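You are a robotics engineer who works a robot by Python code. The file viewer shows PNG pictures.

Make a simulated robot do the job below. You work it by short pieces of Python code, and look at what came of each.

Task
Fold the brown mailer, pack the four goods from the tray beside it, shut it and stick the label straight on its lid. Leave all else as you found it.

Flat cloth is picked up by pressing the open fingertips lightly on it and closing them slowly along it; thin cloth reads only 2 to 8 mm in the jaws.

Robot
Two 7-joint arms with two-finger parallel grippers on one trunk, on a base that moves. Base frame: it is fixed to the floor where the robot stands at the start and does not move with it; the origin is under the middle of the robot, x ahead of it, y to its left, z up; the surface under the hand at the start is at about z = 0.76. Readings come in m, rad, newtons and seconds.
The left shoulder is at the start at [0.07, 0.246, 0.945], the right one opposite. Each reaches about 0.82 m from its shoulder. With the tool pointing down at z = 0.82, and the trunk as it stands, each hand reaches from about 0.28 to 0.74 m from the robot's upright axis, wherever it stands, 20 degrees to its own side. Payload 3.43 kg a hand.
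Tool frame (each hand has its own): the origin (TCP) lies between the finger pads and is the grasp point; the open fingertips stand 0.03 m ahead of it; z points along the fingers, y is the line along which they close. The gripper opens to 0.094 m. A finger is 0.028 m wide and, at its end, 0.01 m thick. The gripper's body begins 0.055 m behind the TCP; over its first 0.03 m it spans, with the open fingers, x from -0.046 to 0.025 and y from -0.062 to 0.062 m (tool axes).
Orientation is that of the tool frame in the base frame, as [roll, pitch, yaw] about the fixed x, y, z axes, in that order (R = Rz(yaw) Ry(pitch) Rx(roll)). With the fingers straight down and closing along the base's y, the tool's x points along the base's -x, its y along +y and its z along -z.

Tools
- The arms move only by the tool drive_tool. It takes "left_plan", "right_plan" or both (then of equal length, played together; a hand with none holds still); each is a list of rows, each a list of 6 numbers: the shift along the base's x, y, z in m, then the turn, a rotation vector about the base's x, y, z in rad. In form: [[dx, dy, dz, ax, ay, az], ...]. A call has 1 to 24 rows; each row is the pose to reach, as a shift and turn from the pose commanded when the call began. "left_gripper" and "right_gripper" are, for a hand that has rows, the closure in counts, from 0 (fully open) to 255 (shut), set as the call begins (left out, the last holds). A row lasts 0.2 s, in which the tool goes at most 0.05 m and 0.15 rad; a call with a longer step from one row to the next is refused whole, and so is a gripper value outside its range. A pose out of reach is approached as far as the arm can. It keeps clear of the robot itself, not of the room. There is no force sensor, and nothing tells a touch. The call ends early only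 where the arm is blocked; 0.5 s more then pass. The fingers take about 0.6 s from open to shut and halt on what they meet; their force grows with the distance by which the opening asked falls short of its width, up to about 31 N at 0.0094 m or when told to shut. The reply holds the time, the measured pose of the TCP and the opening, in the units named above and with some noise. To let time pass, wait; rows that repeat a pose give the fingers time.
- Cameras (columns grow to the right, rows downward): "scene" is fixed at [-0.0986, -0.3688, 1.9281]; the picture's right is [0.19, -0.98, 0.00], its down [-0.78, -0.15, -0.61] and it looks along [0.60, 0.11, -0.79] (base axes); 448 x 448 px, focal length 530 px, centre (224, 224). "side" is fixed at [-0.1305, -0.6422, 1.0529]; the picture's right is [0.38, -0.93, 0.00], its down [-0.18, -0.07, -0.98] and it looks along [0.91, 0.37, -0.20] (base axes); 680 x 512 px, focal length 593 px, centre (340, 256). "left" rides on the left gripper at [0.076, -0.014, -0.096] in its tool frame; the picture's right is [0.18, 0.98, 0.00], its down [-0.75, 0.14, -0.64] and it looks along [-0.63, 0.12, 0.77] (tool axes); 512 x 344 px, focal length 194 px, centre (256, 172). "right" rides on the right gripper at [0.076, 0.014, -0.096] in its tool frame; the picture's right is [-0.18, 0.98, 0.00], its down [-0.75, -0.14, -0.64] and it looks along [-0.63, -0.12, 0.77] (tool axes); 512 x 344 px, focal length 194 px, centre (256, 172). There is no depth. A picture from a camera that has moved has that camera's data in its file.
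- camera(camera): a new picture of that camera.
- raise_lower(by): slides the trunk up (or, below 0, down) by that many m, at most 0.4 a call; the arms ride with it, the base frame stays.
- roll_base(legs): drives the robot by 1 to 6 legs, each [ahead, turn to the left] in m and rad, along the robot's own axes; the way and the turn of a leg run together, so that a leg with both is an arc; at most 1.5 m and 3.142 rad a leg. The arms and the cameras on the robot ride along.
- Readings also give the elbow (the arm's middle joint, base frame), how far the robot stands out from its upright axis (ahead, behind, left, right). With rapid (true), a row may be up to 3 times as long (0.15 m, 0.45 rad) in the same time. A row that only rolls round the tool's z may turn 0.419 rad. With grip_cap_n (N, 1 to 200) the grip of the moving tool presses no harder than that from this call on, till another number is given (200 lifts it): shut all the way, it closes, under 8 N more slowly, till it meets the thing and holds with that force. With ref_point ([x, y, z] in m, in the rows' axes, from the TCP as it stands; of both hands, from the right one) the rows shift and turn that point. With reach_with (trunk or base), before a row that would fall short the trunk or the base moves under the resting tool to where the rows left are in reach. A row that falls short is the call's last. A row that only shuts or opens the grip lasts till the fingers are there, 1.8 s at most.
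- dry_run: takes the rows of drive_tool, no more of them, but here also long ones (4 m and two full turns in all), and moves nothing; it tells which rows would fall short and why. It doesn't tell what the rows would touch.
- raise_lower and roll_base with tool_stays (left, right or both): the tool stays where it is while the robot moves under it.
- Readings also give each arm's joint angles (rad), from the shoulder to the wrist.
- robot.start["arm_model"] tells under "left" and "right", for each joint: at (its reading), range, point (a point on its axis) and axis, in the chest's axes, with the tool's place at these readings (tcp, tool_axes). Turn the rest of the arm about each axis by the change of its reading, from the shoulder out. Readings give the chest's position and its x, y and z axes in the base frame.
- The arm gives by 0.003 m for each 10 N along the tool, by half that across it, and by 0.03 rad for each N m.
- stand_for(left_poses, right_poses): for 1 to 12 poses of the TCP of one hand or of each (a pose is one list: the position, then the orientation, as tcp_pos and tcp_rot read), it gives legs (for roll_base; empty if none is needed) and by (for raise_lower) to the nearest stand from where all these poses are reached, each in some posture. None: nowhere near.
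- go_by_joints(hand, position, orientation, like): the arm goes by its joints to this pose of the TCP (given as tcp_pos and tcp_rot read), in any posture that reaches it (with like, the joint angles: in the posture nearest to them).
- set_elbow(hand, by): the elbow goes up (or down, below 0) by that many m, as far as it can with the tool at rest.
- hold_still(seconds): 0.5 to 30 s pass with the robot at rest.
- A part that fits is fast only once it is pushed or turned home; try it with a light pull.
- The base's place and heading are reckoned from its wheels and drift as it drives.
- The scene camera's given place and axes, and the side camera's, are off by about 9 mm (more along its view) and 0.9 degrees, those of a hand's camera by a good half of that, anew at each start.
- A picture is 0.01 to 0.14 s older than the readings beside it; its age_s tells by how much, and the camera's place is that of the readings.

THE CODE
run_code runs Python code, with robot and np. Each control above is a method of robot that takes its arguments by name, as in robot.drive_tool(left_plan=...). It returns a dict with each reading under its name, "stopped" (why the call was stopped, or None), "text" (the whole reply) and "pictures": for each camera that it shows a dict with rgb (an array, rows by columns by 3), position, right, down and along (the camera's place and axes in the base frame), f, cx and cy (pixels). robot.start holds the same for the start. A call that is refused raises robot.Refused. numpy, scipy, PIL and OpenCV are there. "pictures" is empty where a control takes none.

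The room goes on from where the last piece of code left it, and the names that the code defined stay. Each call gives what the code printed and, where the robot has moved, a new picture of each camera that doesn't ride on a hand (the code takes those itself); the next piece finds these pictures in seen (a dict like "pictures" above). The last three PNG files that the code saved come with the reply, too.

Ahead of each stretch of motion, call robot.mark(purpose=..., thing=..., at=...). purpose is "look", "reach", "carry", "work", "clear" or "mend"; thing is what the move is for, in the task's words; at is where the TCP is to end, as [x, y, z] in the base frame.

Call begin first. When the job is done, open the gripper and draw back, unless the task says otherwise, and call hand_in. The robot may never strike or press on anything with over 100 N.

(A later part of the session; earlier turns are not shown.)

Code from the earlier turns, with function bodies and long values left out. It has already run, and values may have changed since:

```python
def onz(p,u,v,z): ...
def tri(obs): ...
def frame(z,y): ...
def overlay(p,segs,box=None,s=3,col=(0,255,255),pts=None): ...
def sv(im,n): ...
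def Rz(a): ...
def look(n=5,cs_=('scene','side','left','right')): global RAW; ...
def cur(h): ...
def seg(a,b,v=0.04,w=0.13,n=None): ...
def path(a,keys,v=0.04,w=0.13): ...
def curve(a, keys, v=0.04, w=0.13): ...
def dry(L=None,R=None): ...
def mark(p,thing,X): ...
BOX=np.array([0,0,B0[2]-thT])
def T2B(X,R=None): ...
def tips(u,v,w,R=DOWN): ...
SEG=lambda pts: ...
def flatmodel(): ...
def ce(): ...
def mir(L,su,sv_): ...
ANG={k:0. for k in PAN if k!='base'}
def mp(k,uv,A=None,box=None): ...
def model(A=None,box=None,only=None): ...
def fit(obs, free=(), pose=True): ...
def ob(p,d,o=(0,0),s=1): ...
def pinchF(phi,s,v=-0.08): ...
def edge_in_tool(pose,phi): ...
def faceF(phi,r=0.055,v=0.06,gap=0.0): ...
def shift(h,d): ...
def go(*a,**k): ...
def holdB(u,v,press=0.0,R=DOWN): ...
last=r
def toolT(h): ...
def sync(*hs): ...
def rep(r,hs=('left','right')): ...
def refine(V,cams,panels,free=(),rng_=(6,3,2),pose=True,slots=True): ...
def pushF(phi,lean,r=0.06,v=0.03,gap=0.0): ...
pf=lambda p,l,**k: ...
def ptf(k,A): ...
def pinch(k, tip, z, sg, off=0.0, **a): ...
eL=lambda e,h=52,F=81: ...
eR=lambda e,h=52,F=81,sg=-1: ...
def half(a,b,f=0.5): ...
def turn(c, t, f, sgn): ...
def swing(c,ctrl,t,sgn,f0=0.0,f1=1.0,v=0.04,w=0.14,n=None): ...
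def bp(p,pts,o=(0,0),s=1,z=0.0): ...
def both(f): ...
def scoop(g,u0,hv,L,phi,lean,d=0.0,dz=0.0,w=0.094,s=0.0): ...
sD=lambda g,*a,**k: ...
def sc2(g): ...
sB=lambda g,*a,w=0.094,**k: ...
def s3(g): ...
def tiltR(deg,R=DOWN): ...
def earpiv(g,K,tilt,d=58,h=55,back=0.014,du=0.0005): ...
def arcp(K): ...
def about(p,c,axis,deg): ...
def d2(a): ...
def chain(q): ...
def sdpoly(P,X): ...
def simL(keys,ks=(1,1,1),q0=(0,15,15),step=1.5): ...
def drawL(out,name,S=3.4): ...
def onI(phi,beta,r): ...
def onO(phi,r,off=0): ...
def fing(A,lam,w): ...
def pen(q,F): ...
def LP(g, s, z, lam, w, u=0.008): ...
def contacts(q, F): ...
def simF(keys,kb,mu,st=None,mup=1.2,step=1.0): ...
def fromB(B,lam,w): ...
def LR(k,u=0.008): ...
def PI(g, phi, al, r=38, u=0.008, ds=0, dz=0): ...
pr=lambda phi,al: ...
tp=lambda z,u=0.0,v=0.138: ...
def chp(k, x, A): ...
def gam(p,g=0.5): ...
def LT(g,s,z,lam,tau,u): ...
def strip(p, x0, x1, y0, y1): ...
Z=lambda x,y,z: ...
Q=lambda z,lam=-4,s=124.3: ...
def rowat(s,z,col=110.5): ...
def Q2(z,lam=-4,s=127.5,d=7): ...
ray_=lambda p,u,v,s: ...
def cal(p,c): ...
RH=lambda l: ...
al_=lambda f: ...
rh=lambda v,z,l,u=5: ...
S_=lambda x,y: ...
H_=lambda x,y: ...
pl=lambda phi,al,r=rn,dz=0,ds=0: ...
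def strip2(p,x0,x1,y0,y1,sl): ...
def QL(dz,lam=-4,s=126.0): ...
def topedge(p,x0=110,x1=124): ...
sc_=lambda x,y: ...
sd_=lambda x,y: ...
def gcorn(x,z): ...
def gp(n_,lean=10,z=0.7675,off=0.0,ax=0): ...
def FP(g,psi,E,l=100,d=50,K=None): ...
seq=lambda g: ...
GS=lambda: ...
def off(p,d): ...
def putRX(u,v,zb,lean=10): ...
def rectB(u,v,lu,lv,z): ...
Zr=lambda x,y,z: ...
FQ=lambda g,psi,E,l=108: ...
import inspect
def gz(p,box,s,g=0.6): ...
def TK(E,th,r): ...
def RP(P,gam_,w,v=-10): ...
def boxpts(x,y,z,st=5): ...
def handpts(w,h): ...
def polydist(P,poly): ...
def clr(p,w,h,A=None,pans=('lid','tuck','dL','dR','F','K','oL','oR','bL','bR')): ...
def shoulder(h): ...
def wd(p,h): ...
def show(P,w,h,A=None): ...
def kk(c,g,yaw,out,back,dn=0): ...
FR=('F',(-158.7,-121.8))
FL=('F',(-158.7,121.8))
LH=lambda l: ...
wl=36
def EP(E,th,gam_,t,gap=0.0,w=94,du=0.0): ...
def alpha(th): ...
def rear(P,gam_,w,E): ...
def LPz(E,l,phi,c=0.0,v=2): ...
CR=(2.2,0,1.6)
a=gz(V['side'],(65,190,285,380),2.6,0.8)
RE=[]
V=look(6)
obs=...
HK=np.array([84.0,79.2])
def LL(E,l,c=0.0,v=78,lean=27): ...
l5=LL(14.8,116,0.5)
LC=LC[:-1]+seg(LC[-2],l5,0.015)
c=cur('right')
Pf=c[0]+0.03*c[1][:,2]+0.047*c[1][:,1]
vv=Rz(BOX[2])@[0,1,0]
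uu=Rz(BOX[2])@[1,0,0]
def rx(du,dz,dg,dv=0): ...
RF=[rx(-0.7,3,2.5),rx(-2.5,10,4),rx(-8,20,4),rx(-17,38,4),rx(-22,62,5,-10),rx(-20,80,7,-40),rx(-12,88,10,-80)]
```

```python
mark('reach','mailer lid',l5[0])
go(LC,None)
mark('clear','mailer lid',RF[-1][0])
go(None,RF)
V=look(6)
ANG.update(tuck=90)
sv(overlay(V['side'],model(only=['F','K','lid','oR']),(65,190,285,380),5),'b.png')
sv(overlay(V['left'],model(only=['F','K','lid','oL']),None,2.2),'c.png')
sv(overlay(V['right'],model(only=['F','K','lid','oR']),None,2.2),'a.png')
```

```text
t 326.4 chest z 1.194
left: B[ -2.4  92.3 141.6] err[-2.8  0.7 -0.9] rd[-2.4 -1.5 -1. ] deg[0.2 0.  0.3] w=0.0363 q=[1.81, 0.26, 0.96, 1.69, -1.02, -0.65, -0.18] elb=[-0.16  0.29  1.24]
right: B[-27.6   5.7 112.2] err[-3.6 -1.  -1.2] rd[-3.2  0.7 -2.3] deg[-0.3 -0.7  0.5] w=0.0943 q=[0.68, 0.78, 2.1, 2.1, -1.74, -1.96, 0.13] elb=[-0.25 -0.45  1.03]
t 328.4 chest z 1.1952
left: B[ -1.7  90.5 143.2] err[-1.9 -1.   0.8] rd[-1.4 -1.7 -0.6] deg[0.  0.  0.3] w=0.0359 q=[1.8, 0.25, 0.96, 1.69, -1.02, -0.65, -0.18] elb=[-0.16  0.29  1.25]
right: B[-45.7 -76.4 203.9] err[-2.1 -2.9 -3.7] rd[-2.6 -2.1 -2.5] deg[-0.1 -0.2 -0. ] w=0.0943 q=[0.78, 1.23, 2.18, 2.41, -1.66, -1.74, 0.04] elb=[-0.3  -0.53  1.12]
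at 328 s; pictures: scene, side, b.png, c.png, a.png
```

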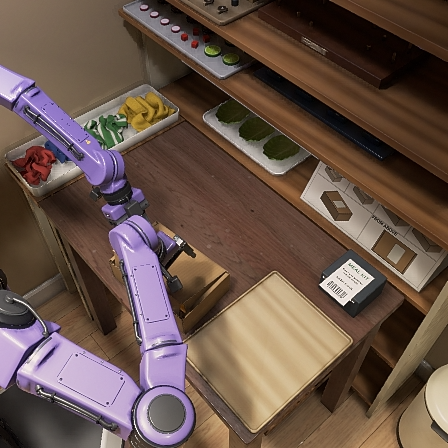

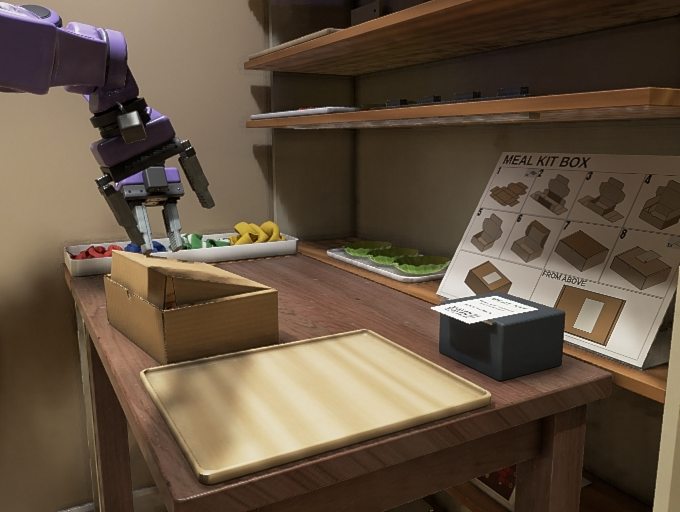

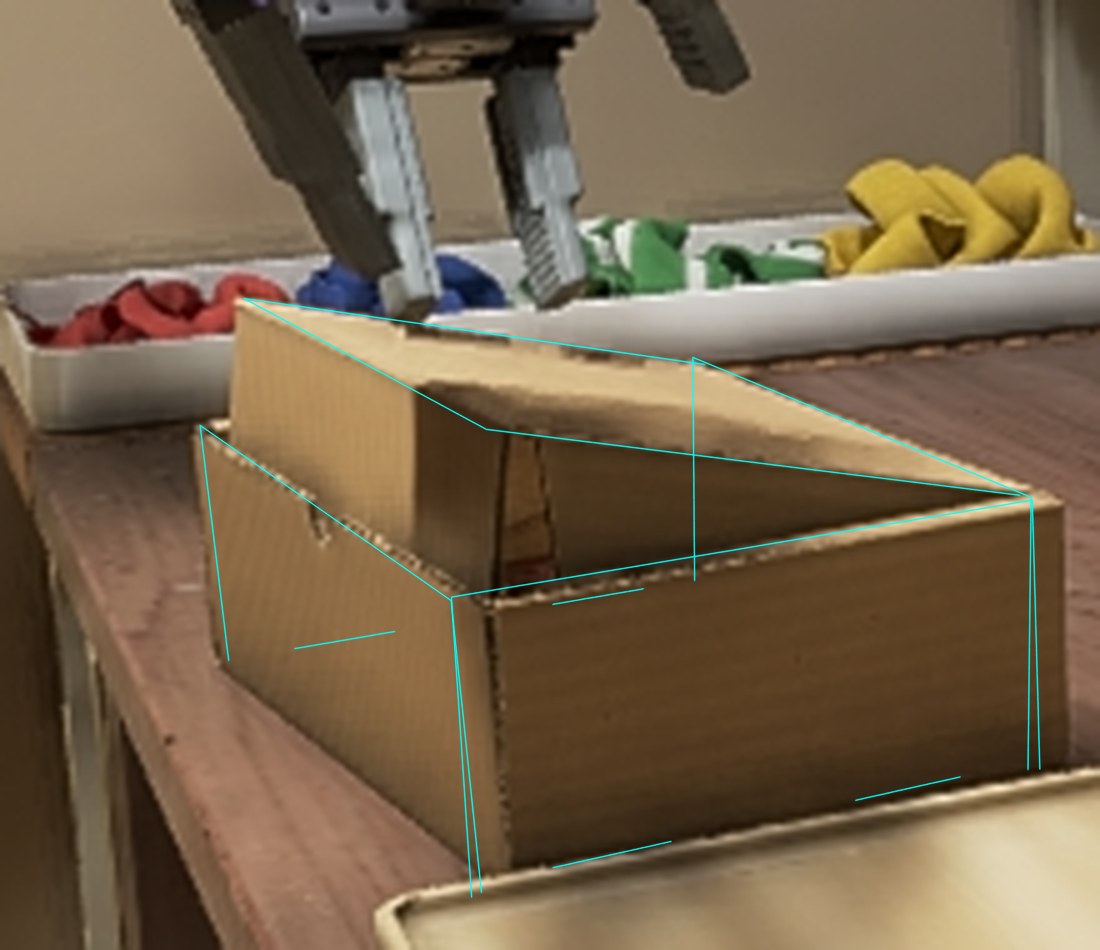

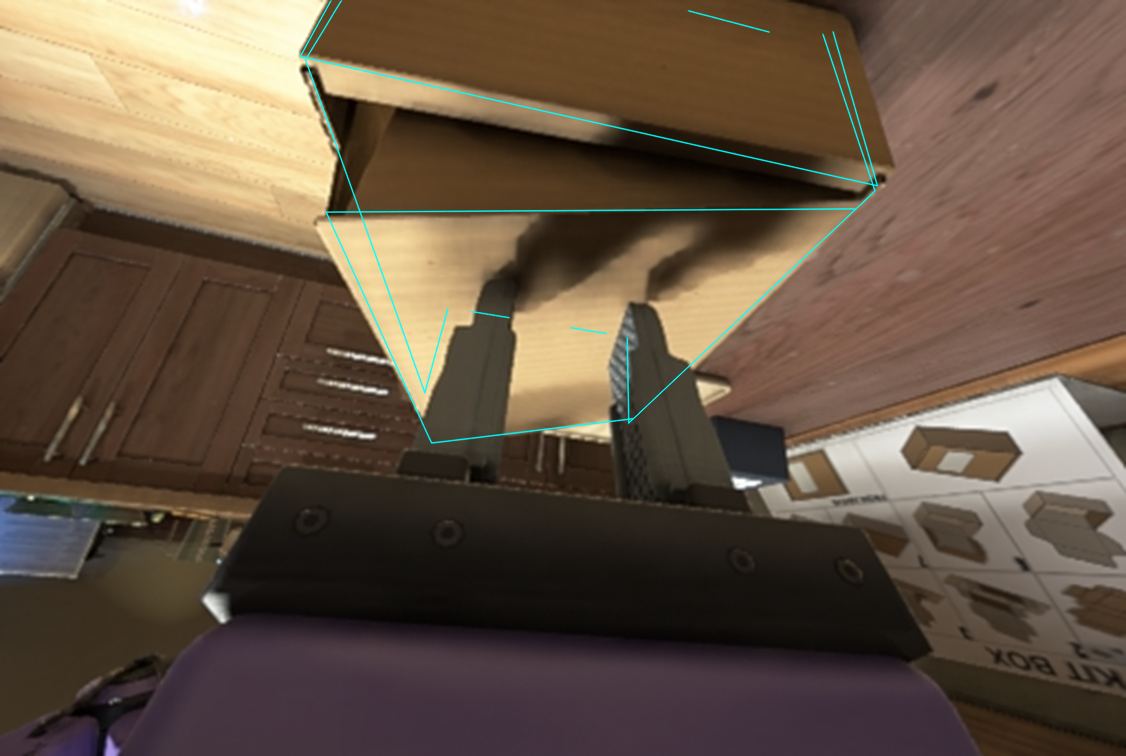

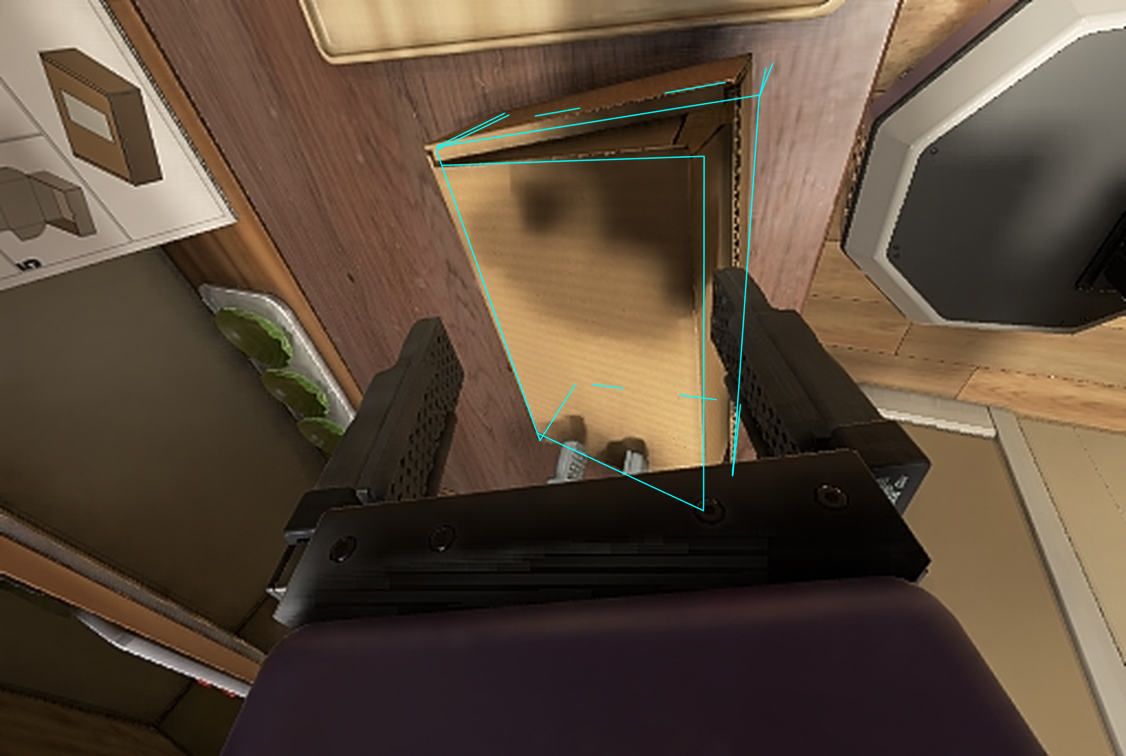

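```python
LD=[LL(E,116) for E in (11.5,8,4.5,1.5,-1,-2.2)]
mark('work','mailer lid (press it shut)',LD[-1][0])
go(LD,None)
V=look(6)
ANG.update(lid=180-87.5-0)
sv(gz(V['side'],(75,220,295,380),5,0.8),'b.png')
sv(gz(V['left'],(0,0,512,344),2.2,0.8),'c.png')
sv(gz(V['right'],(130,0,430,240),4,0.8),'a.png')
```

```text
t 329.9 chest z 1.1953
left: B[ -7.1  91.6 109. ] err[-3.6 -0.2  1.2] rd[-2.3 -0.8  2. ] deg[-0.  -0.3  0.3] w=0.0361 q=[1.76, 0.22, 0.91, 1.66, -1.09, -0.57, -0.19] elb=[-0.16  0.28  1.23]
right: B[-46.2 -76.3 204. ] err[-2.6 -2.9 -3.6] rd[-3.1 -2.2 -2.4] deg[-0.1 -0.3 -0. ] w=0.0943 q=[0.78, 1.23, 2.18, 2.4, -1.66, -1.75, 0.04] elb=[-0.3  -0.53  1.12]
at 330 s; pictures: scene, side, b.png, c.png, a.png
```

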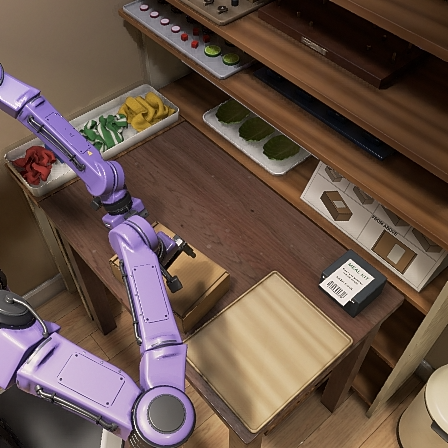

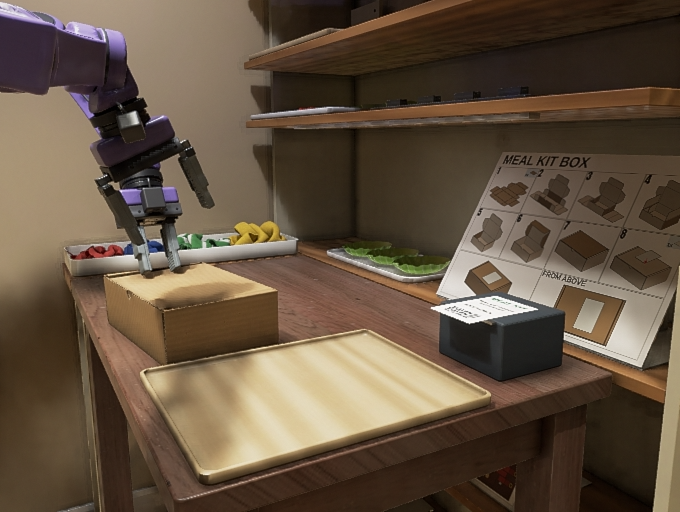

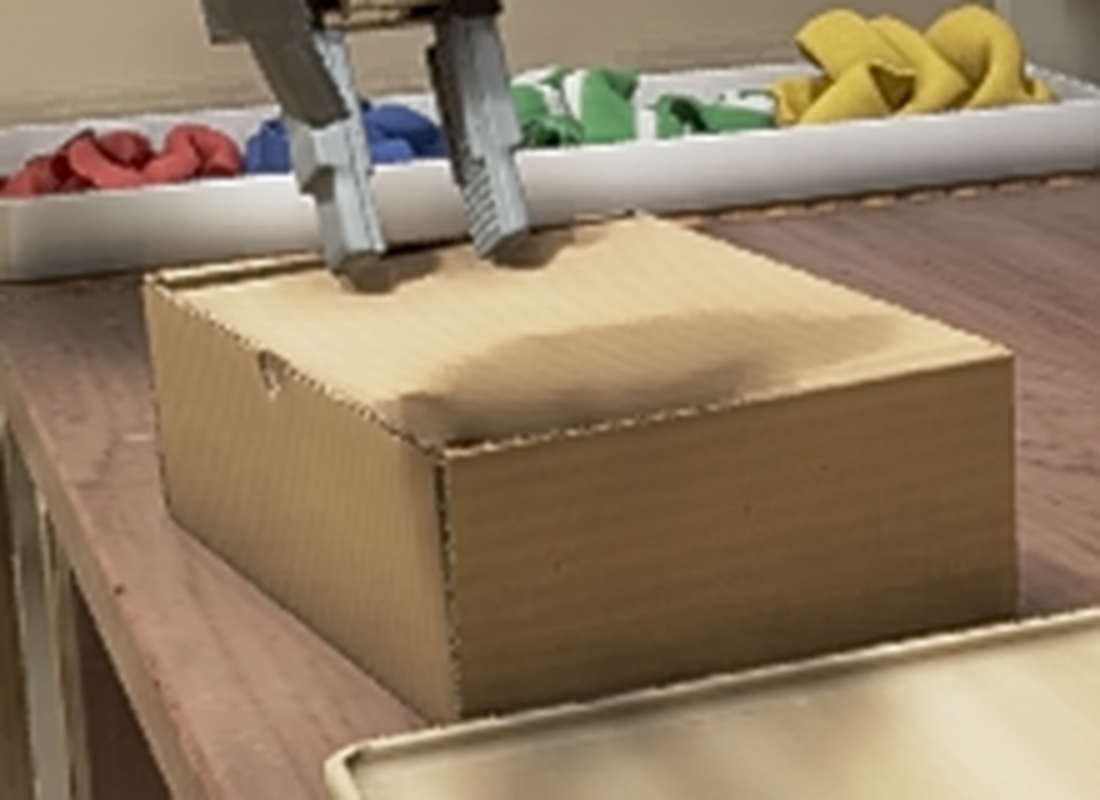

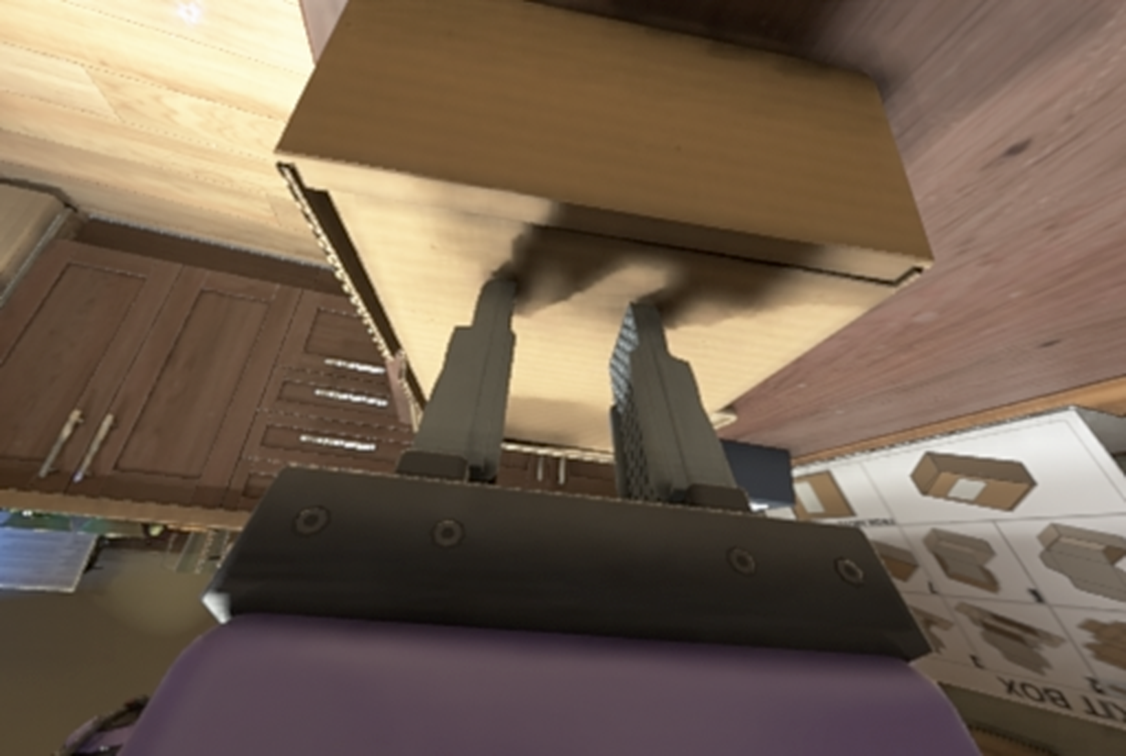

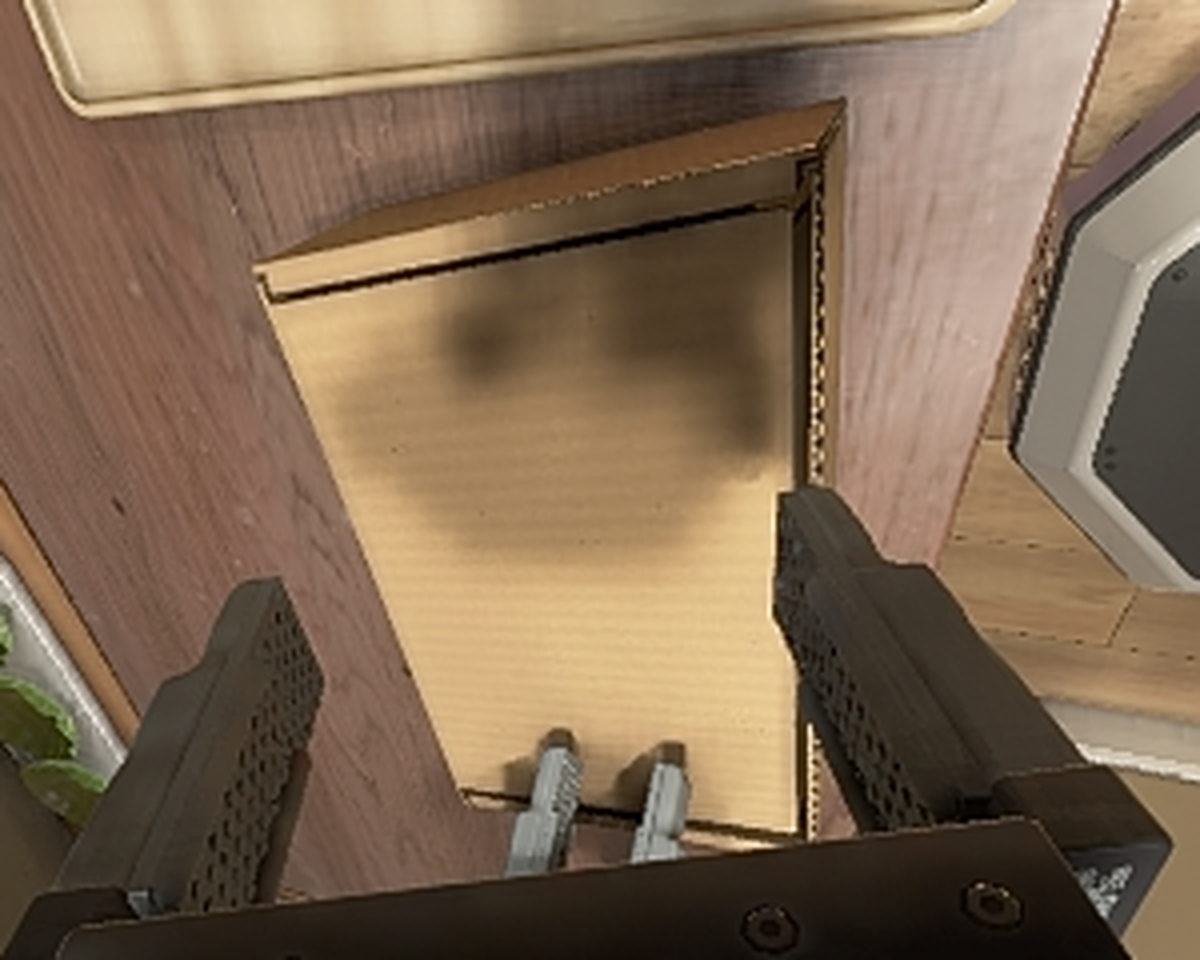

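```python
V=look(12,('scene','side'))
sv(gz(V['scene'],(305,235,400,325),11,1.0),'a.png')
sv(gz(V['side'],(420,280,575,390),7,0.8),'b.png')
sv(gz(V['side'],(440,150,680,370),4.8,0.9),'c.png')
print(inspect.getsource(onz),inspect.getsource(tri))
```

```text
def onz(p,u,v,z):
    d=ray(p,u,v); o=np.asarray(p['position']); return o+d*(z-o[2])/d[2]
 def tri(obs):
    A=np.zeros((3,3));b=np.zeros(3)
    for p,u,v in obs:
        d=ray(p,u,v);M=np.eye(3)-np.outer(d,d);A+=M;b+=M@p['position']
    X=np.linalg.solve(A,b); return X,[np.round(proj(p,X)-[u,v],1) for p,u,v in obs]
at 330 s; pictures: a.png, b.png, c.png
```

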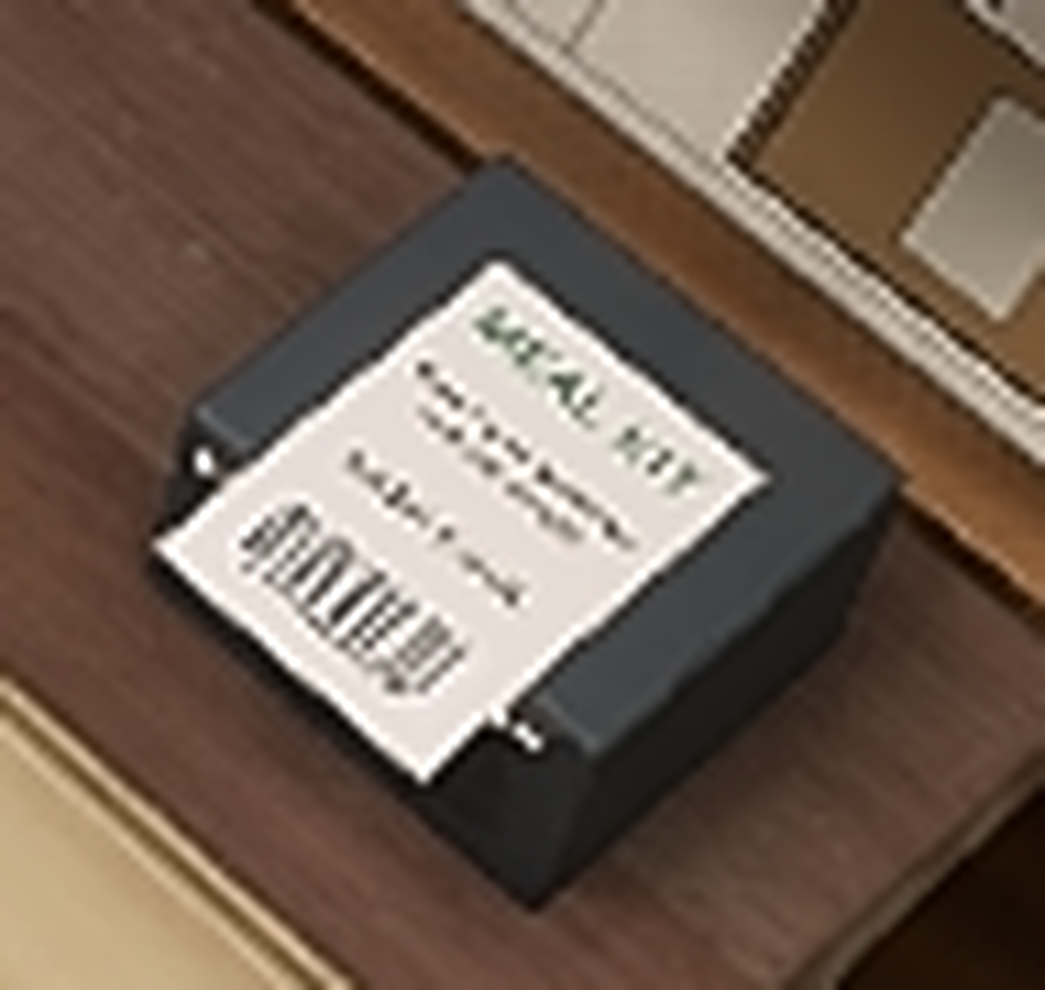

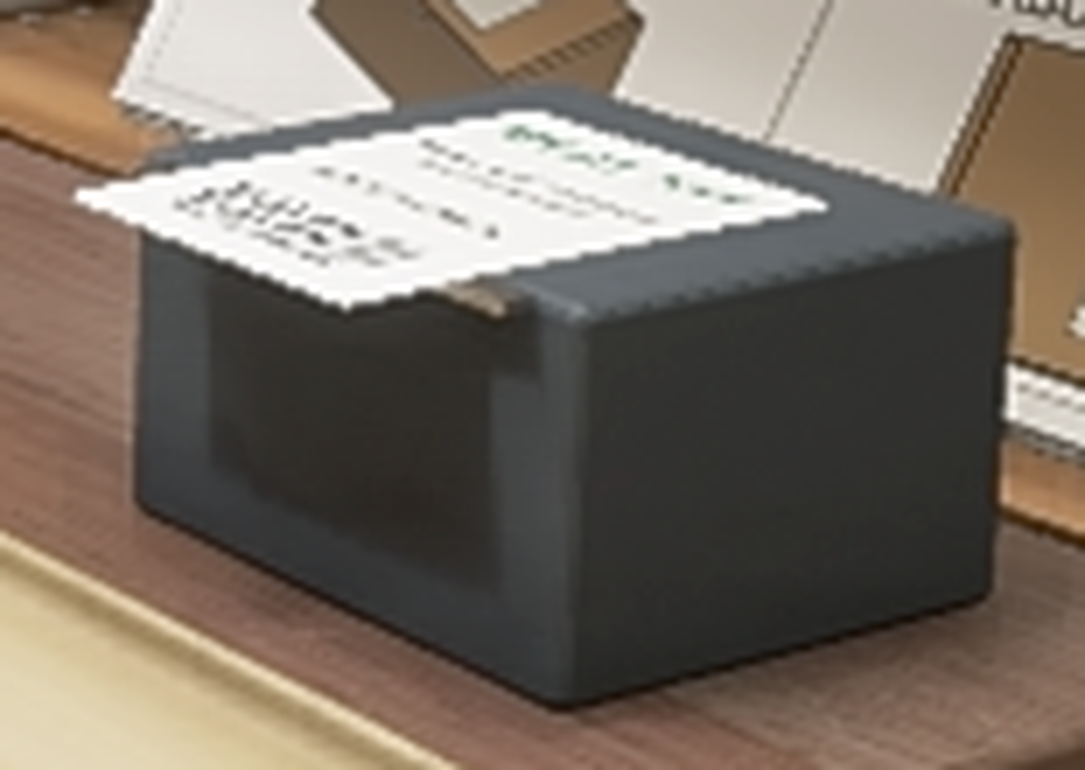

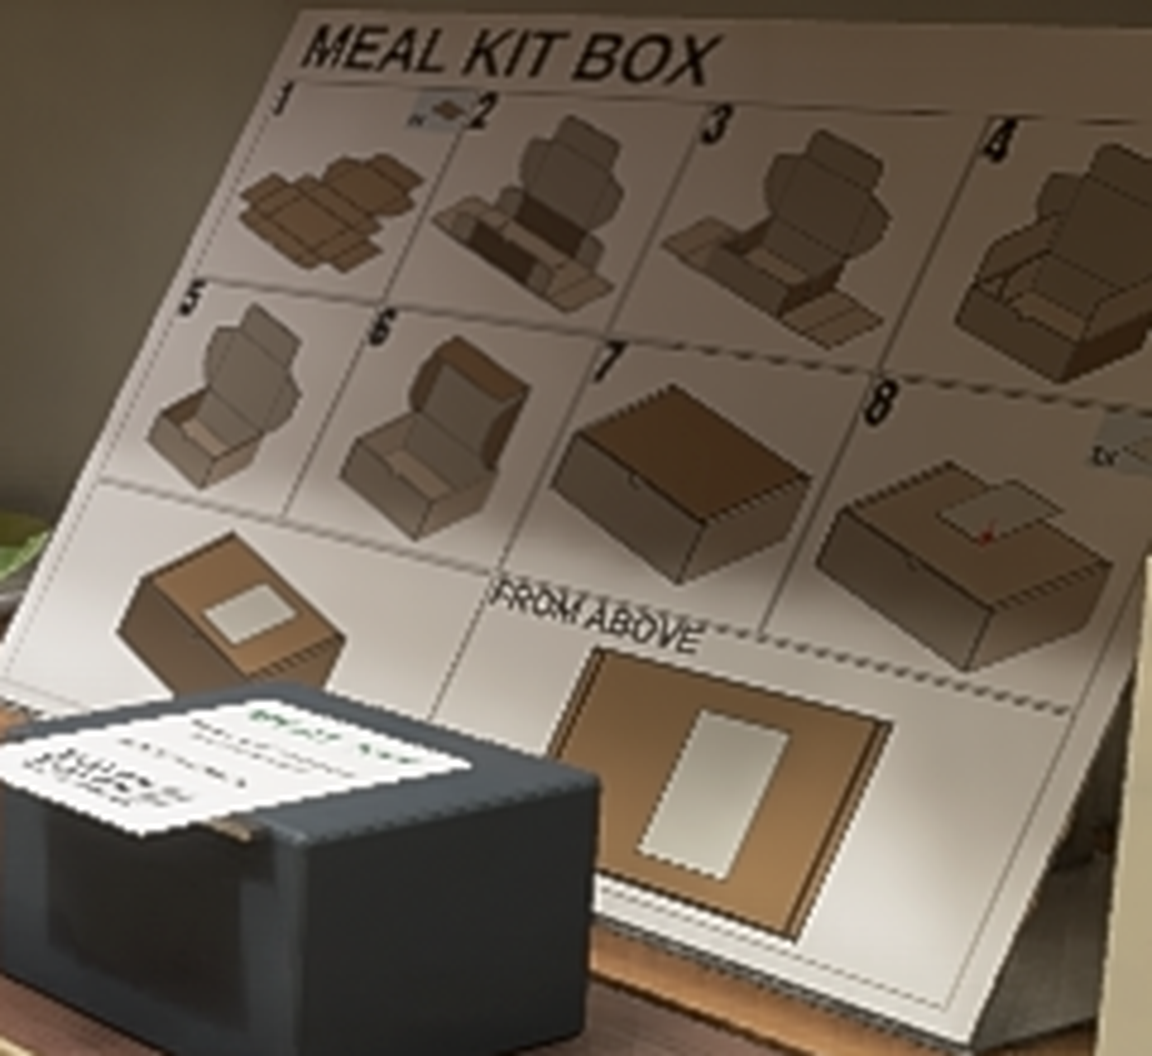

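```python
sc={'FL':(152,545),'FR':(424,786),'BR':(770,480),'BL':(497,258),'bar':(538,746),'pFR':(592,752),'pFRb':(535,912),'pBR':(905,480)}
sd={'FL':(74,196),'FR':(345,311),'BR':(832,206),'BL':(540,110),'bar':(503,312),'pFR':(584,318),'pFRb':(562,712),'pBR':(1015,228)}
LB_={}
for k in sc:
    a=np.array((305,235))+np.array(sc[k])/11; b=np.array((420,280))+np.array(sd[k])/7
    X,r=tri([(V['scene'],*a),(V['side'],*b)]); LB_[k]=X; print(k,X.round(4),r)
d=(LB_['BL']+LB_['BR']-LB_['FL']-LB_['FR'])/2; e=(LB_['FL']+LB_['BL']-LB_['FR']-LB_['BR'])/2
print(np.linalg.norm(d),np.linalg.norm(e),np.degrees(np.arctan2(d[1],d[0])),np.degrees(np.arctan2(-e[0],e[1])))
print(shoulder('right'),shoulder('left'))
```

```text
FL [ 0.2235 -0.429   0.8315] [array([ 0.2, -0.1]), array([-0.3,  0.1])]
FR [ 0.2216 -0.5076  0.8315] [array([-0.3,  0. ]), array([ 0.6, -0.2])]
BR [ 0.3371 -0.5076  0.833 ] [array([-0.2,  0. ]), array([ 0.5, -0.1])]
BL [ 0.3389 -0.4293  0.8325] [array([ 0.3, -0.1]), array([-0.5,  0.1])]
bar [ 0.2486 -0.5168  0.8295] [array([-0.2,  0. ]), array([ 0.5, -0.1])]
pFR [ 0.2572 -0.5258  0.8293] [array([ 0.2, -0. ]), array([-0.3,  0.1])]
pFRb [ 0.257  -0.5266  0.7586] [array([-0.2,  0. ]), array([ 0.4, -0.1])]
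pBR [ 0.3623 -0.5269  0.8299] [array([ 0., -0.]), array([ 0., -0.])]
0.11548166518951558 0.07846879629513712 -0.08717247258696738 -1.3316154423936326
[-0.41343654 -0.2733363   1.1952541 ] [-0.44345141  0.21814542  1.19540182]
at 330 s; pictures: none, as the robot has not moved
```

```python
c=cur('left'); l6=(c[0]+Rz(BOX[2])@[0.025,0.018,0.062],c[1])
mark('clear','mailer lid',l6[0])
go([off(c,(0,0,10))]+curve(off(c,(0,0,10)),[off(c,(0,3,40)),l6],0.03),None)
V=look(8)
sv(gz(V['side'],(75,220,295,380),5,0.8),'b.png')
sv(gz(V['left'],(0,0,512,344),2.2,0.8),'c.png')
sv(gz(V['right'],(130,0,430,240),4,0.8),'a.png')
```

```text
t 331.2 chest z 1.1967
left: B[ 20.5 110.3 170.1] err[-1.1  0.8  0.3] rd[-1.9 -0.2  1.3] deg[-0.  -0.   0.3] w=0.0363 q=[1.83, 0.33, 1.0, 1.68, -0.93, -0.74, -0.26] elb=[-0.17  0.31  1.26]
right: B[-45.9 -76.1 203.9] err[-2.3 -2.7 -3.7] rd[-2.9 -1.9 -2.5] deg[-0.1 -0.2 -0. ] w=0.0943 q=[0.78, 1.23, 2.18, 2.4, -1.66, -1.74, 0.04] elb=[-0.3  -0.53  1.12]
at 331 s; pictures: scene, side, b.png, c.png, a.png
```

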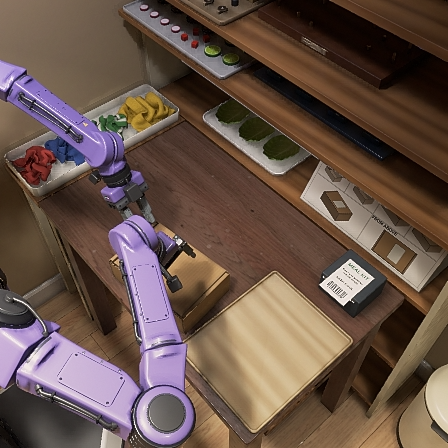

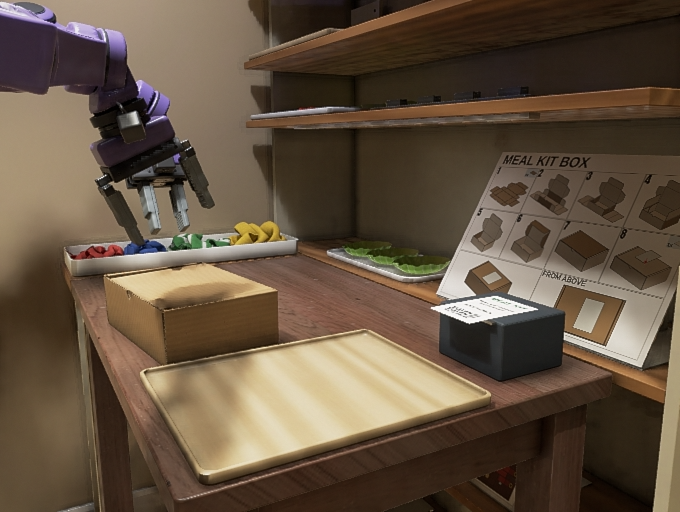

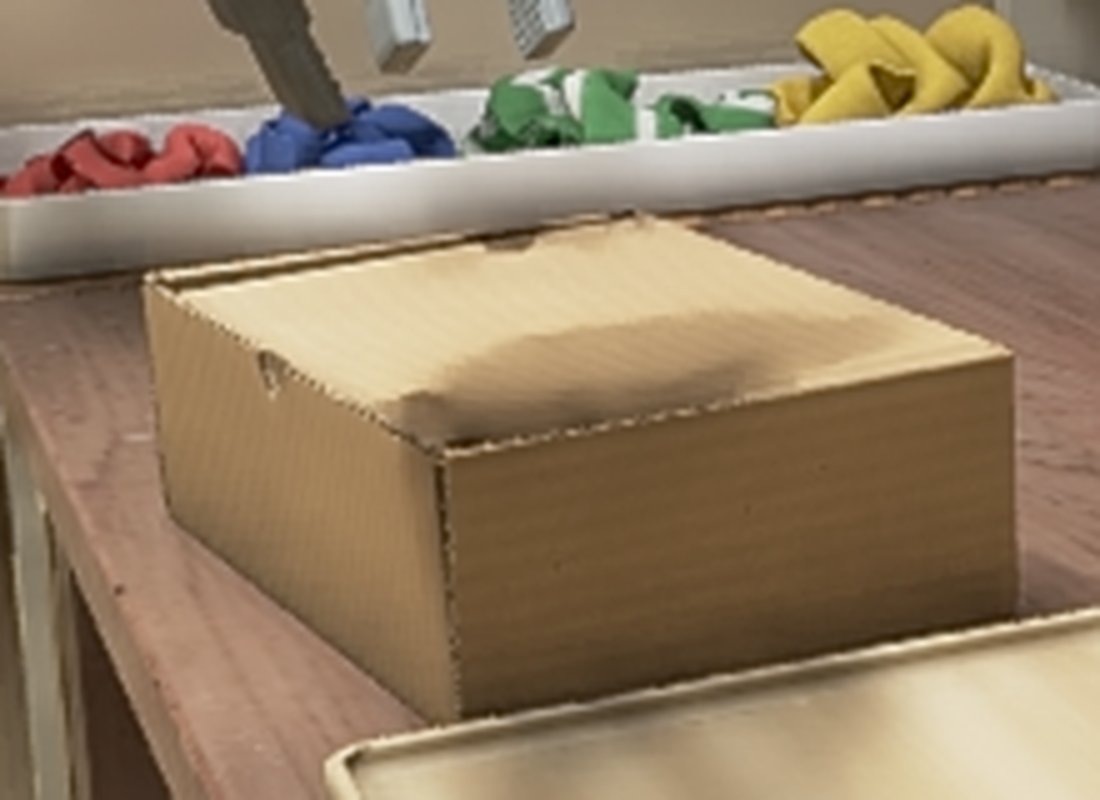

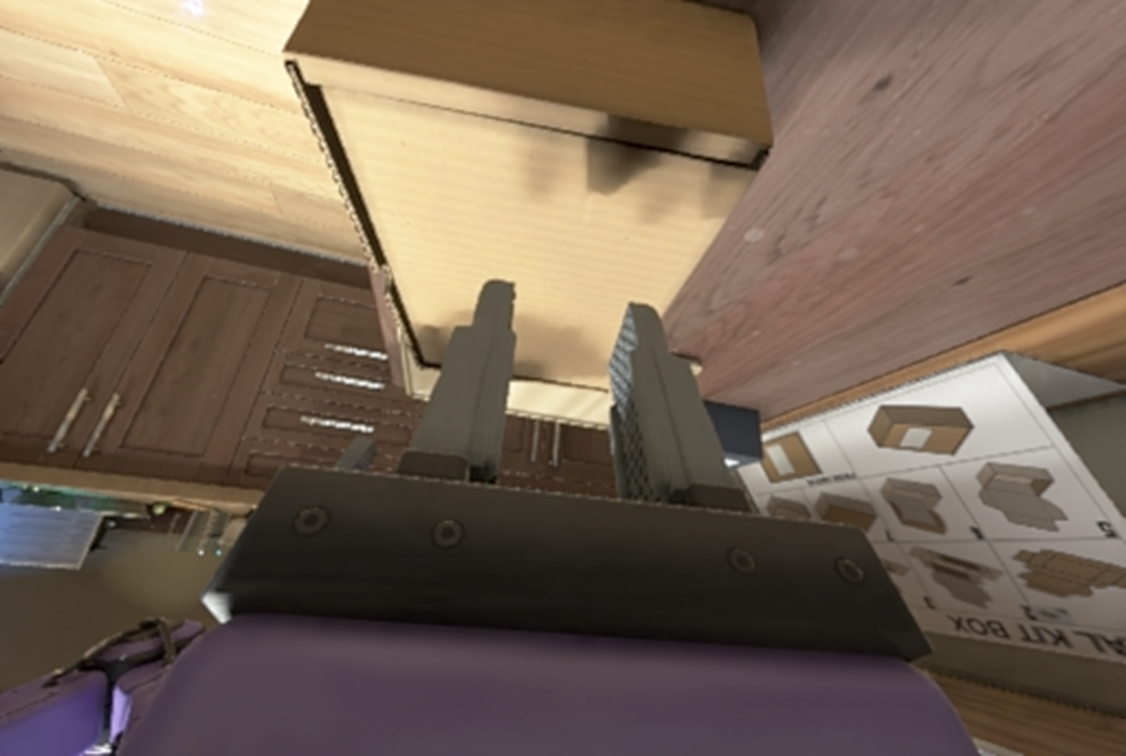

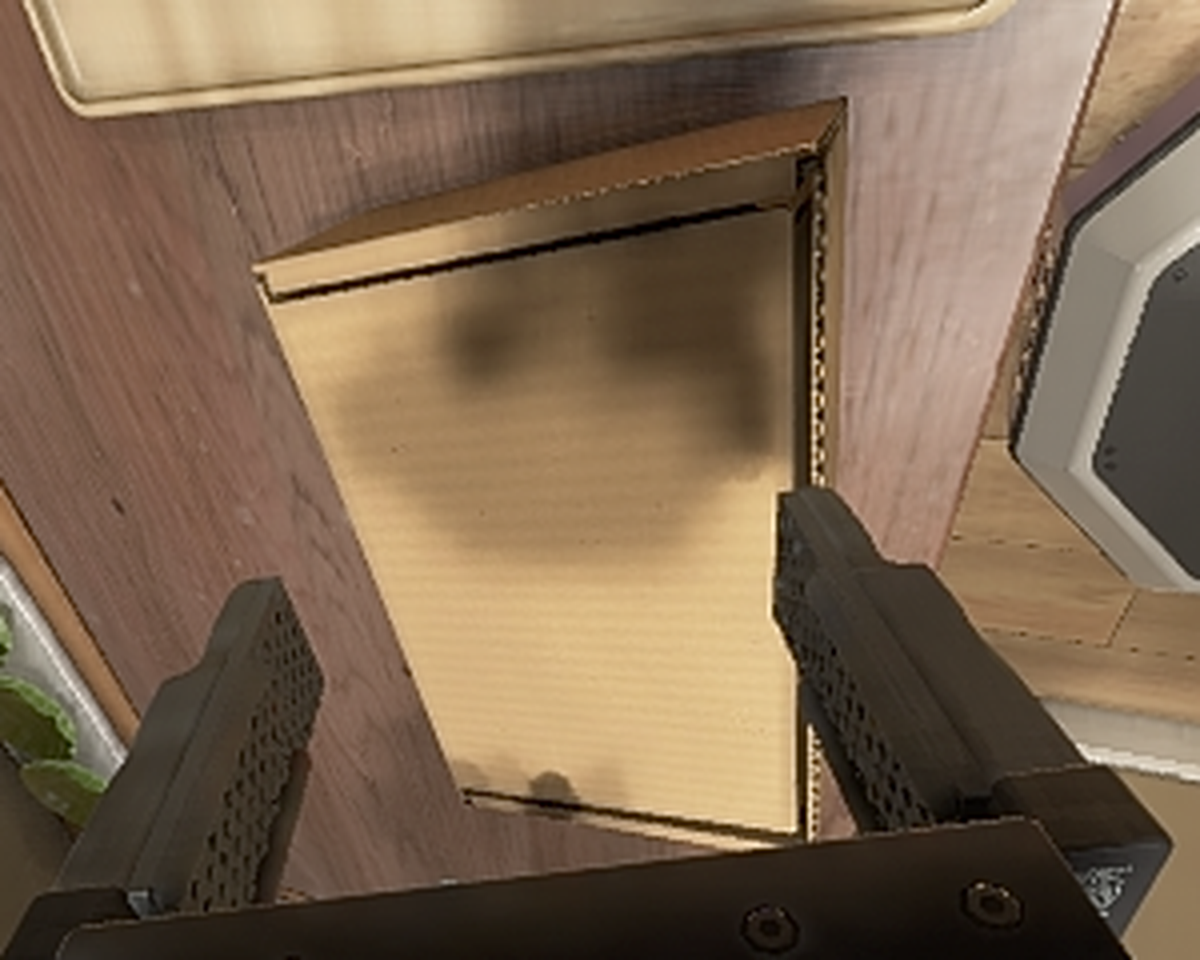

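```python
pr=lambda x,y:(130+x/4,y/4); pl=lambda x,y:(x/2.2,y/2.2); ps=lambda x,y:(75+x/5,220+y/5)
C={'wFR':[(V['right'],*pr(822,150)),(V['side'],*ps(445,457))],
'wBR':[(V['right'],*pr(253,268)),(V['side'],*ps(1013,355))],
'wFL':[(V['left'],*pl(284,50)),(V['side'],*ps(144,277))],
'wBL':[(V['left'],*pl(773,146)),(V['side'],*ps(638,212))],
'lFR':[(V['right'],*pr(792,208)),(V['left'],*pl(423,363))],
'lFL':[(V['right'],*pr(797,835)),(V['left'],*pl(322,87))],
'lBL':[(V['right'],*pr(467,791)),(V['left'],*pl(757,170))]}
for k,o in C.items():
    X,r=tri(o); print(k,X.round(4),r,[onz(*q,0.840 if k[0]=='w' else (0.8365 if k[1]=='F' else 0.840))[:2].round(4) for q in o])
print('lBR',onz(V['right'],*pr(277,302),0.840))
VB=V
```

```text
wFR [-0.0863 -0.289   0.8371] [array([-0.7, -0.1]), array([-0.5,  0. ])] [array([-0.0871, -0.2894]), array([-0.0878, -0.2991])]
wBR [ 0.0782 -0.2667  0.8372] [array([ 0., -0.]), array([ 0., -0.])] [array([ 0.0759, -0.2674]), array([ 0.0739, -0.2768])]
wFL [-0.1213 -0.0397  0.8378] [array([-1.7, -0.4]), array([0.7, 0.1])] [array([-0.119 , -0.0379]), array([-0.1234, -0.0484])]
wBL [ 0.0434 -0.0176  0.8378] [array([-0.1, -0.1]), array([ 0.1, -0.1])] [array([ 0.0422, -0.0164]), array([ 0.0403, -0.0283])]
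lFR [-0.0826 -0.2775  0.8352] [array([0.9, 0.1]), array([0.5, 0.1])] [array([-0.0819, -0.2779]), array([-0.0831, -0.2742])]
lFL [-0.1131 -0.0517  0.8339] [array([-0.1, -0.1]), array([-0.4, -0.1])] [array([-0.1132, -0.0548]), array([-0.1116, -0.0496])]
lBL [ 0.0427 -0.0272  0.8375] [array([-1. ,  0.2]), array([-1.9, -1.6])] [array([ 0.0386, -0.0321]), array([ 0.0435, -0.0263])]
lBR [ 0.07037635 -0.25756705  0.84      ]
at 331 s; pictures: none, as the robot has not moved
```

```python
BOX[:]=[-0.0215,-0.1533,np.radians(7.85)]
LC0=np.array([-0.0205,-0.1533,0.836])
def GL(tip,pitch=12,yaw=0.0):
    p=np.radians(pitch); R=Rz(np.radians(yaw))@frame([np.cos(p),0,-np.sin(p)],[-np.sin(p),0,-np.cos(p)])
    return (np.array(tip,float)-0.03*R[:,2],R)
g0=GL((0.200,-0.468,0.8365),12,-0.4); print(g0[1].round(2))
c=cur('right')
RG=curve(c,[(np.array([0.0,-0.33,0.97]),half(c,g0,0.3)),(np.array([0.07,-0.45,0.90]),half(c,g0,0.85)),(g0[0]+[-0.05,0,0.012],g0[1]),g0],0.044,0.14)
for p in RG: print(p[0].round(3),p[1][:,2].round(2),wd(p,'right'),'low',min((P/1000@p[1].T+p[0])[:,2].min() for P in handpts(40,'right').values()).round(3))
g1=GL((0.2425,-0.468,0.832),12,-0.4)
t=dry(None,RG+[g1])
if 'every row is in reach' in t:
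    mark('reach','label',g1[0])
    go(None,RG,rw=0.028)
    V=look(8)
    lab=[[LB_[k] for k in ('FL','FR','BR','BL','FL')]]
    sv(overlay(V['right'],lab,None,2.2),'a.png')
    sv(overlay(V['side'],lab,(300,240,580,400),4),'b.png')
```

```text
[[-0.01 -0.21  0.98]
 [-1.    0.   -0.01]
 [ 0.   -0.98 -0.21]]
[-0.04  -0.267  0.967] [ 0.49  0.03 -0.87] 0.288 low 0.926
[-0.018 -0.301  0.959] [ 0.59  0.03 -0.81] 0.298 low 0.917
[ 0.003 -0.334  0.948] [ 0.68  0.03 -0.73] 0.315 low 0.906
[ 0.026 -0.366  0.934] [ 0.77  0.02 -0.64] 0.34 low 0.892
[ 0.049 -0.396  0.918] [ 0.85  0.02 -0.53] 0.373 low 0.876
[ 0.074 -0.423  0.899] [ 0.9   0.01 -0.43] 0.412 low 0.859
[ 0.101 -0.446  0.879] [ 0.95  0.   -0.32] 0.457 low 0.838
[ 0.133 -0.462  0.858] [ 0.97 -0.   -0.24] 0.503 low 0.811
[ 0.171 -0.468  0.843] [ 0.98 -0.01 -0.21] 0.544 low 0.794
10 rows: right hand would fall short: row 6, 7, 8, 9, 10 (row 6: joint 3, 5 at its end (1 is at the shoulder); short by 0.041 m and 0.14 rad; another posture of the arm reaches the last pose; with reach_with the robot looks for a place from which the rows are in reach)
at 331 s; pictures: scene, side
```

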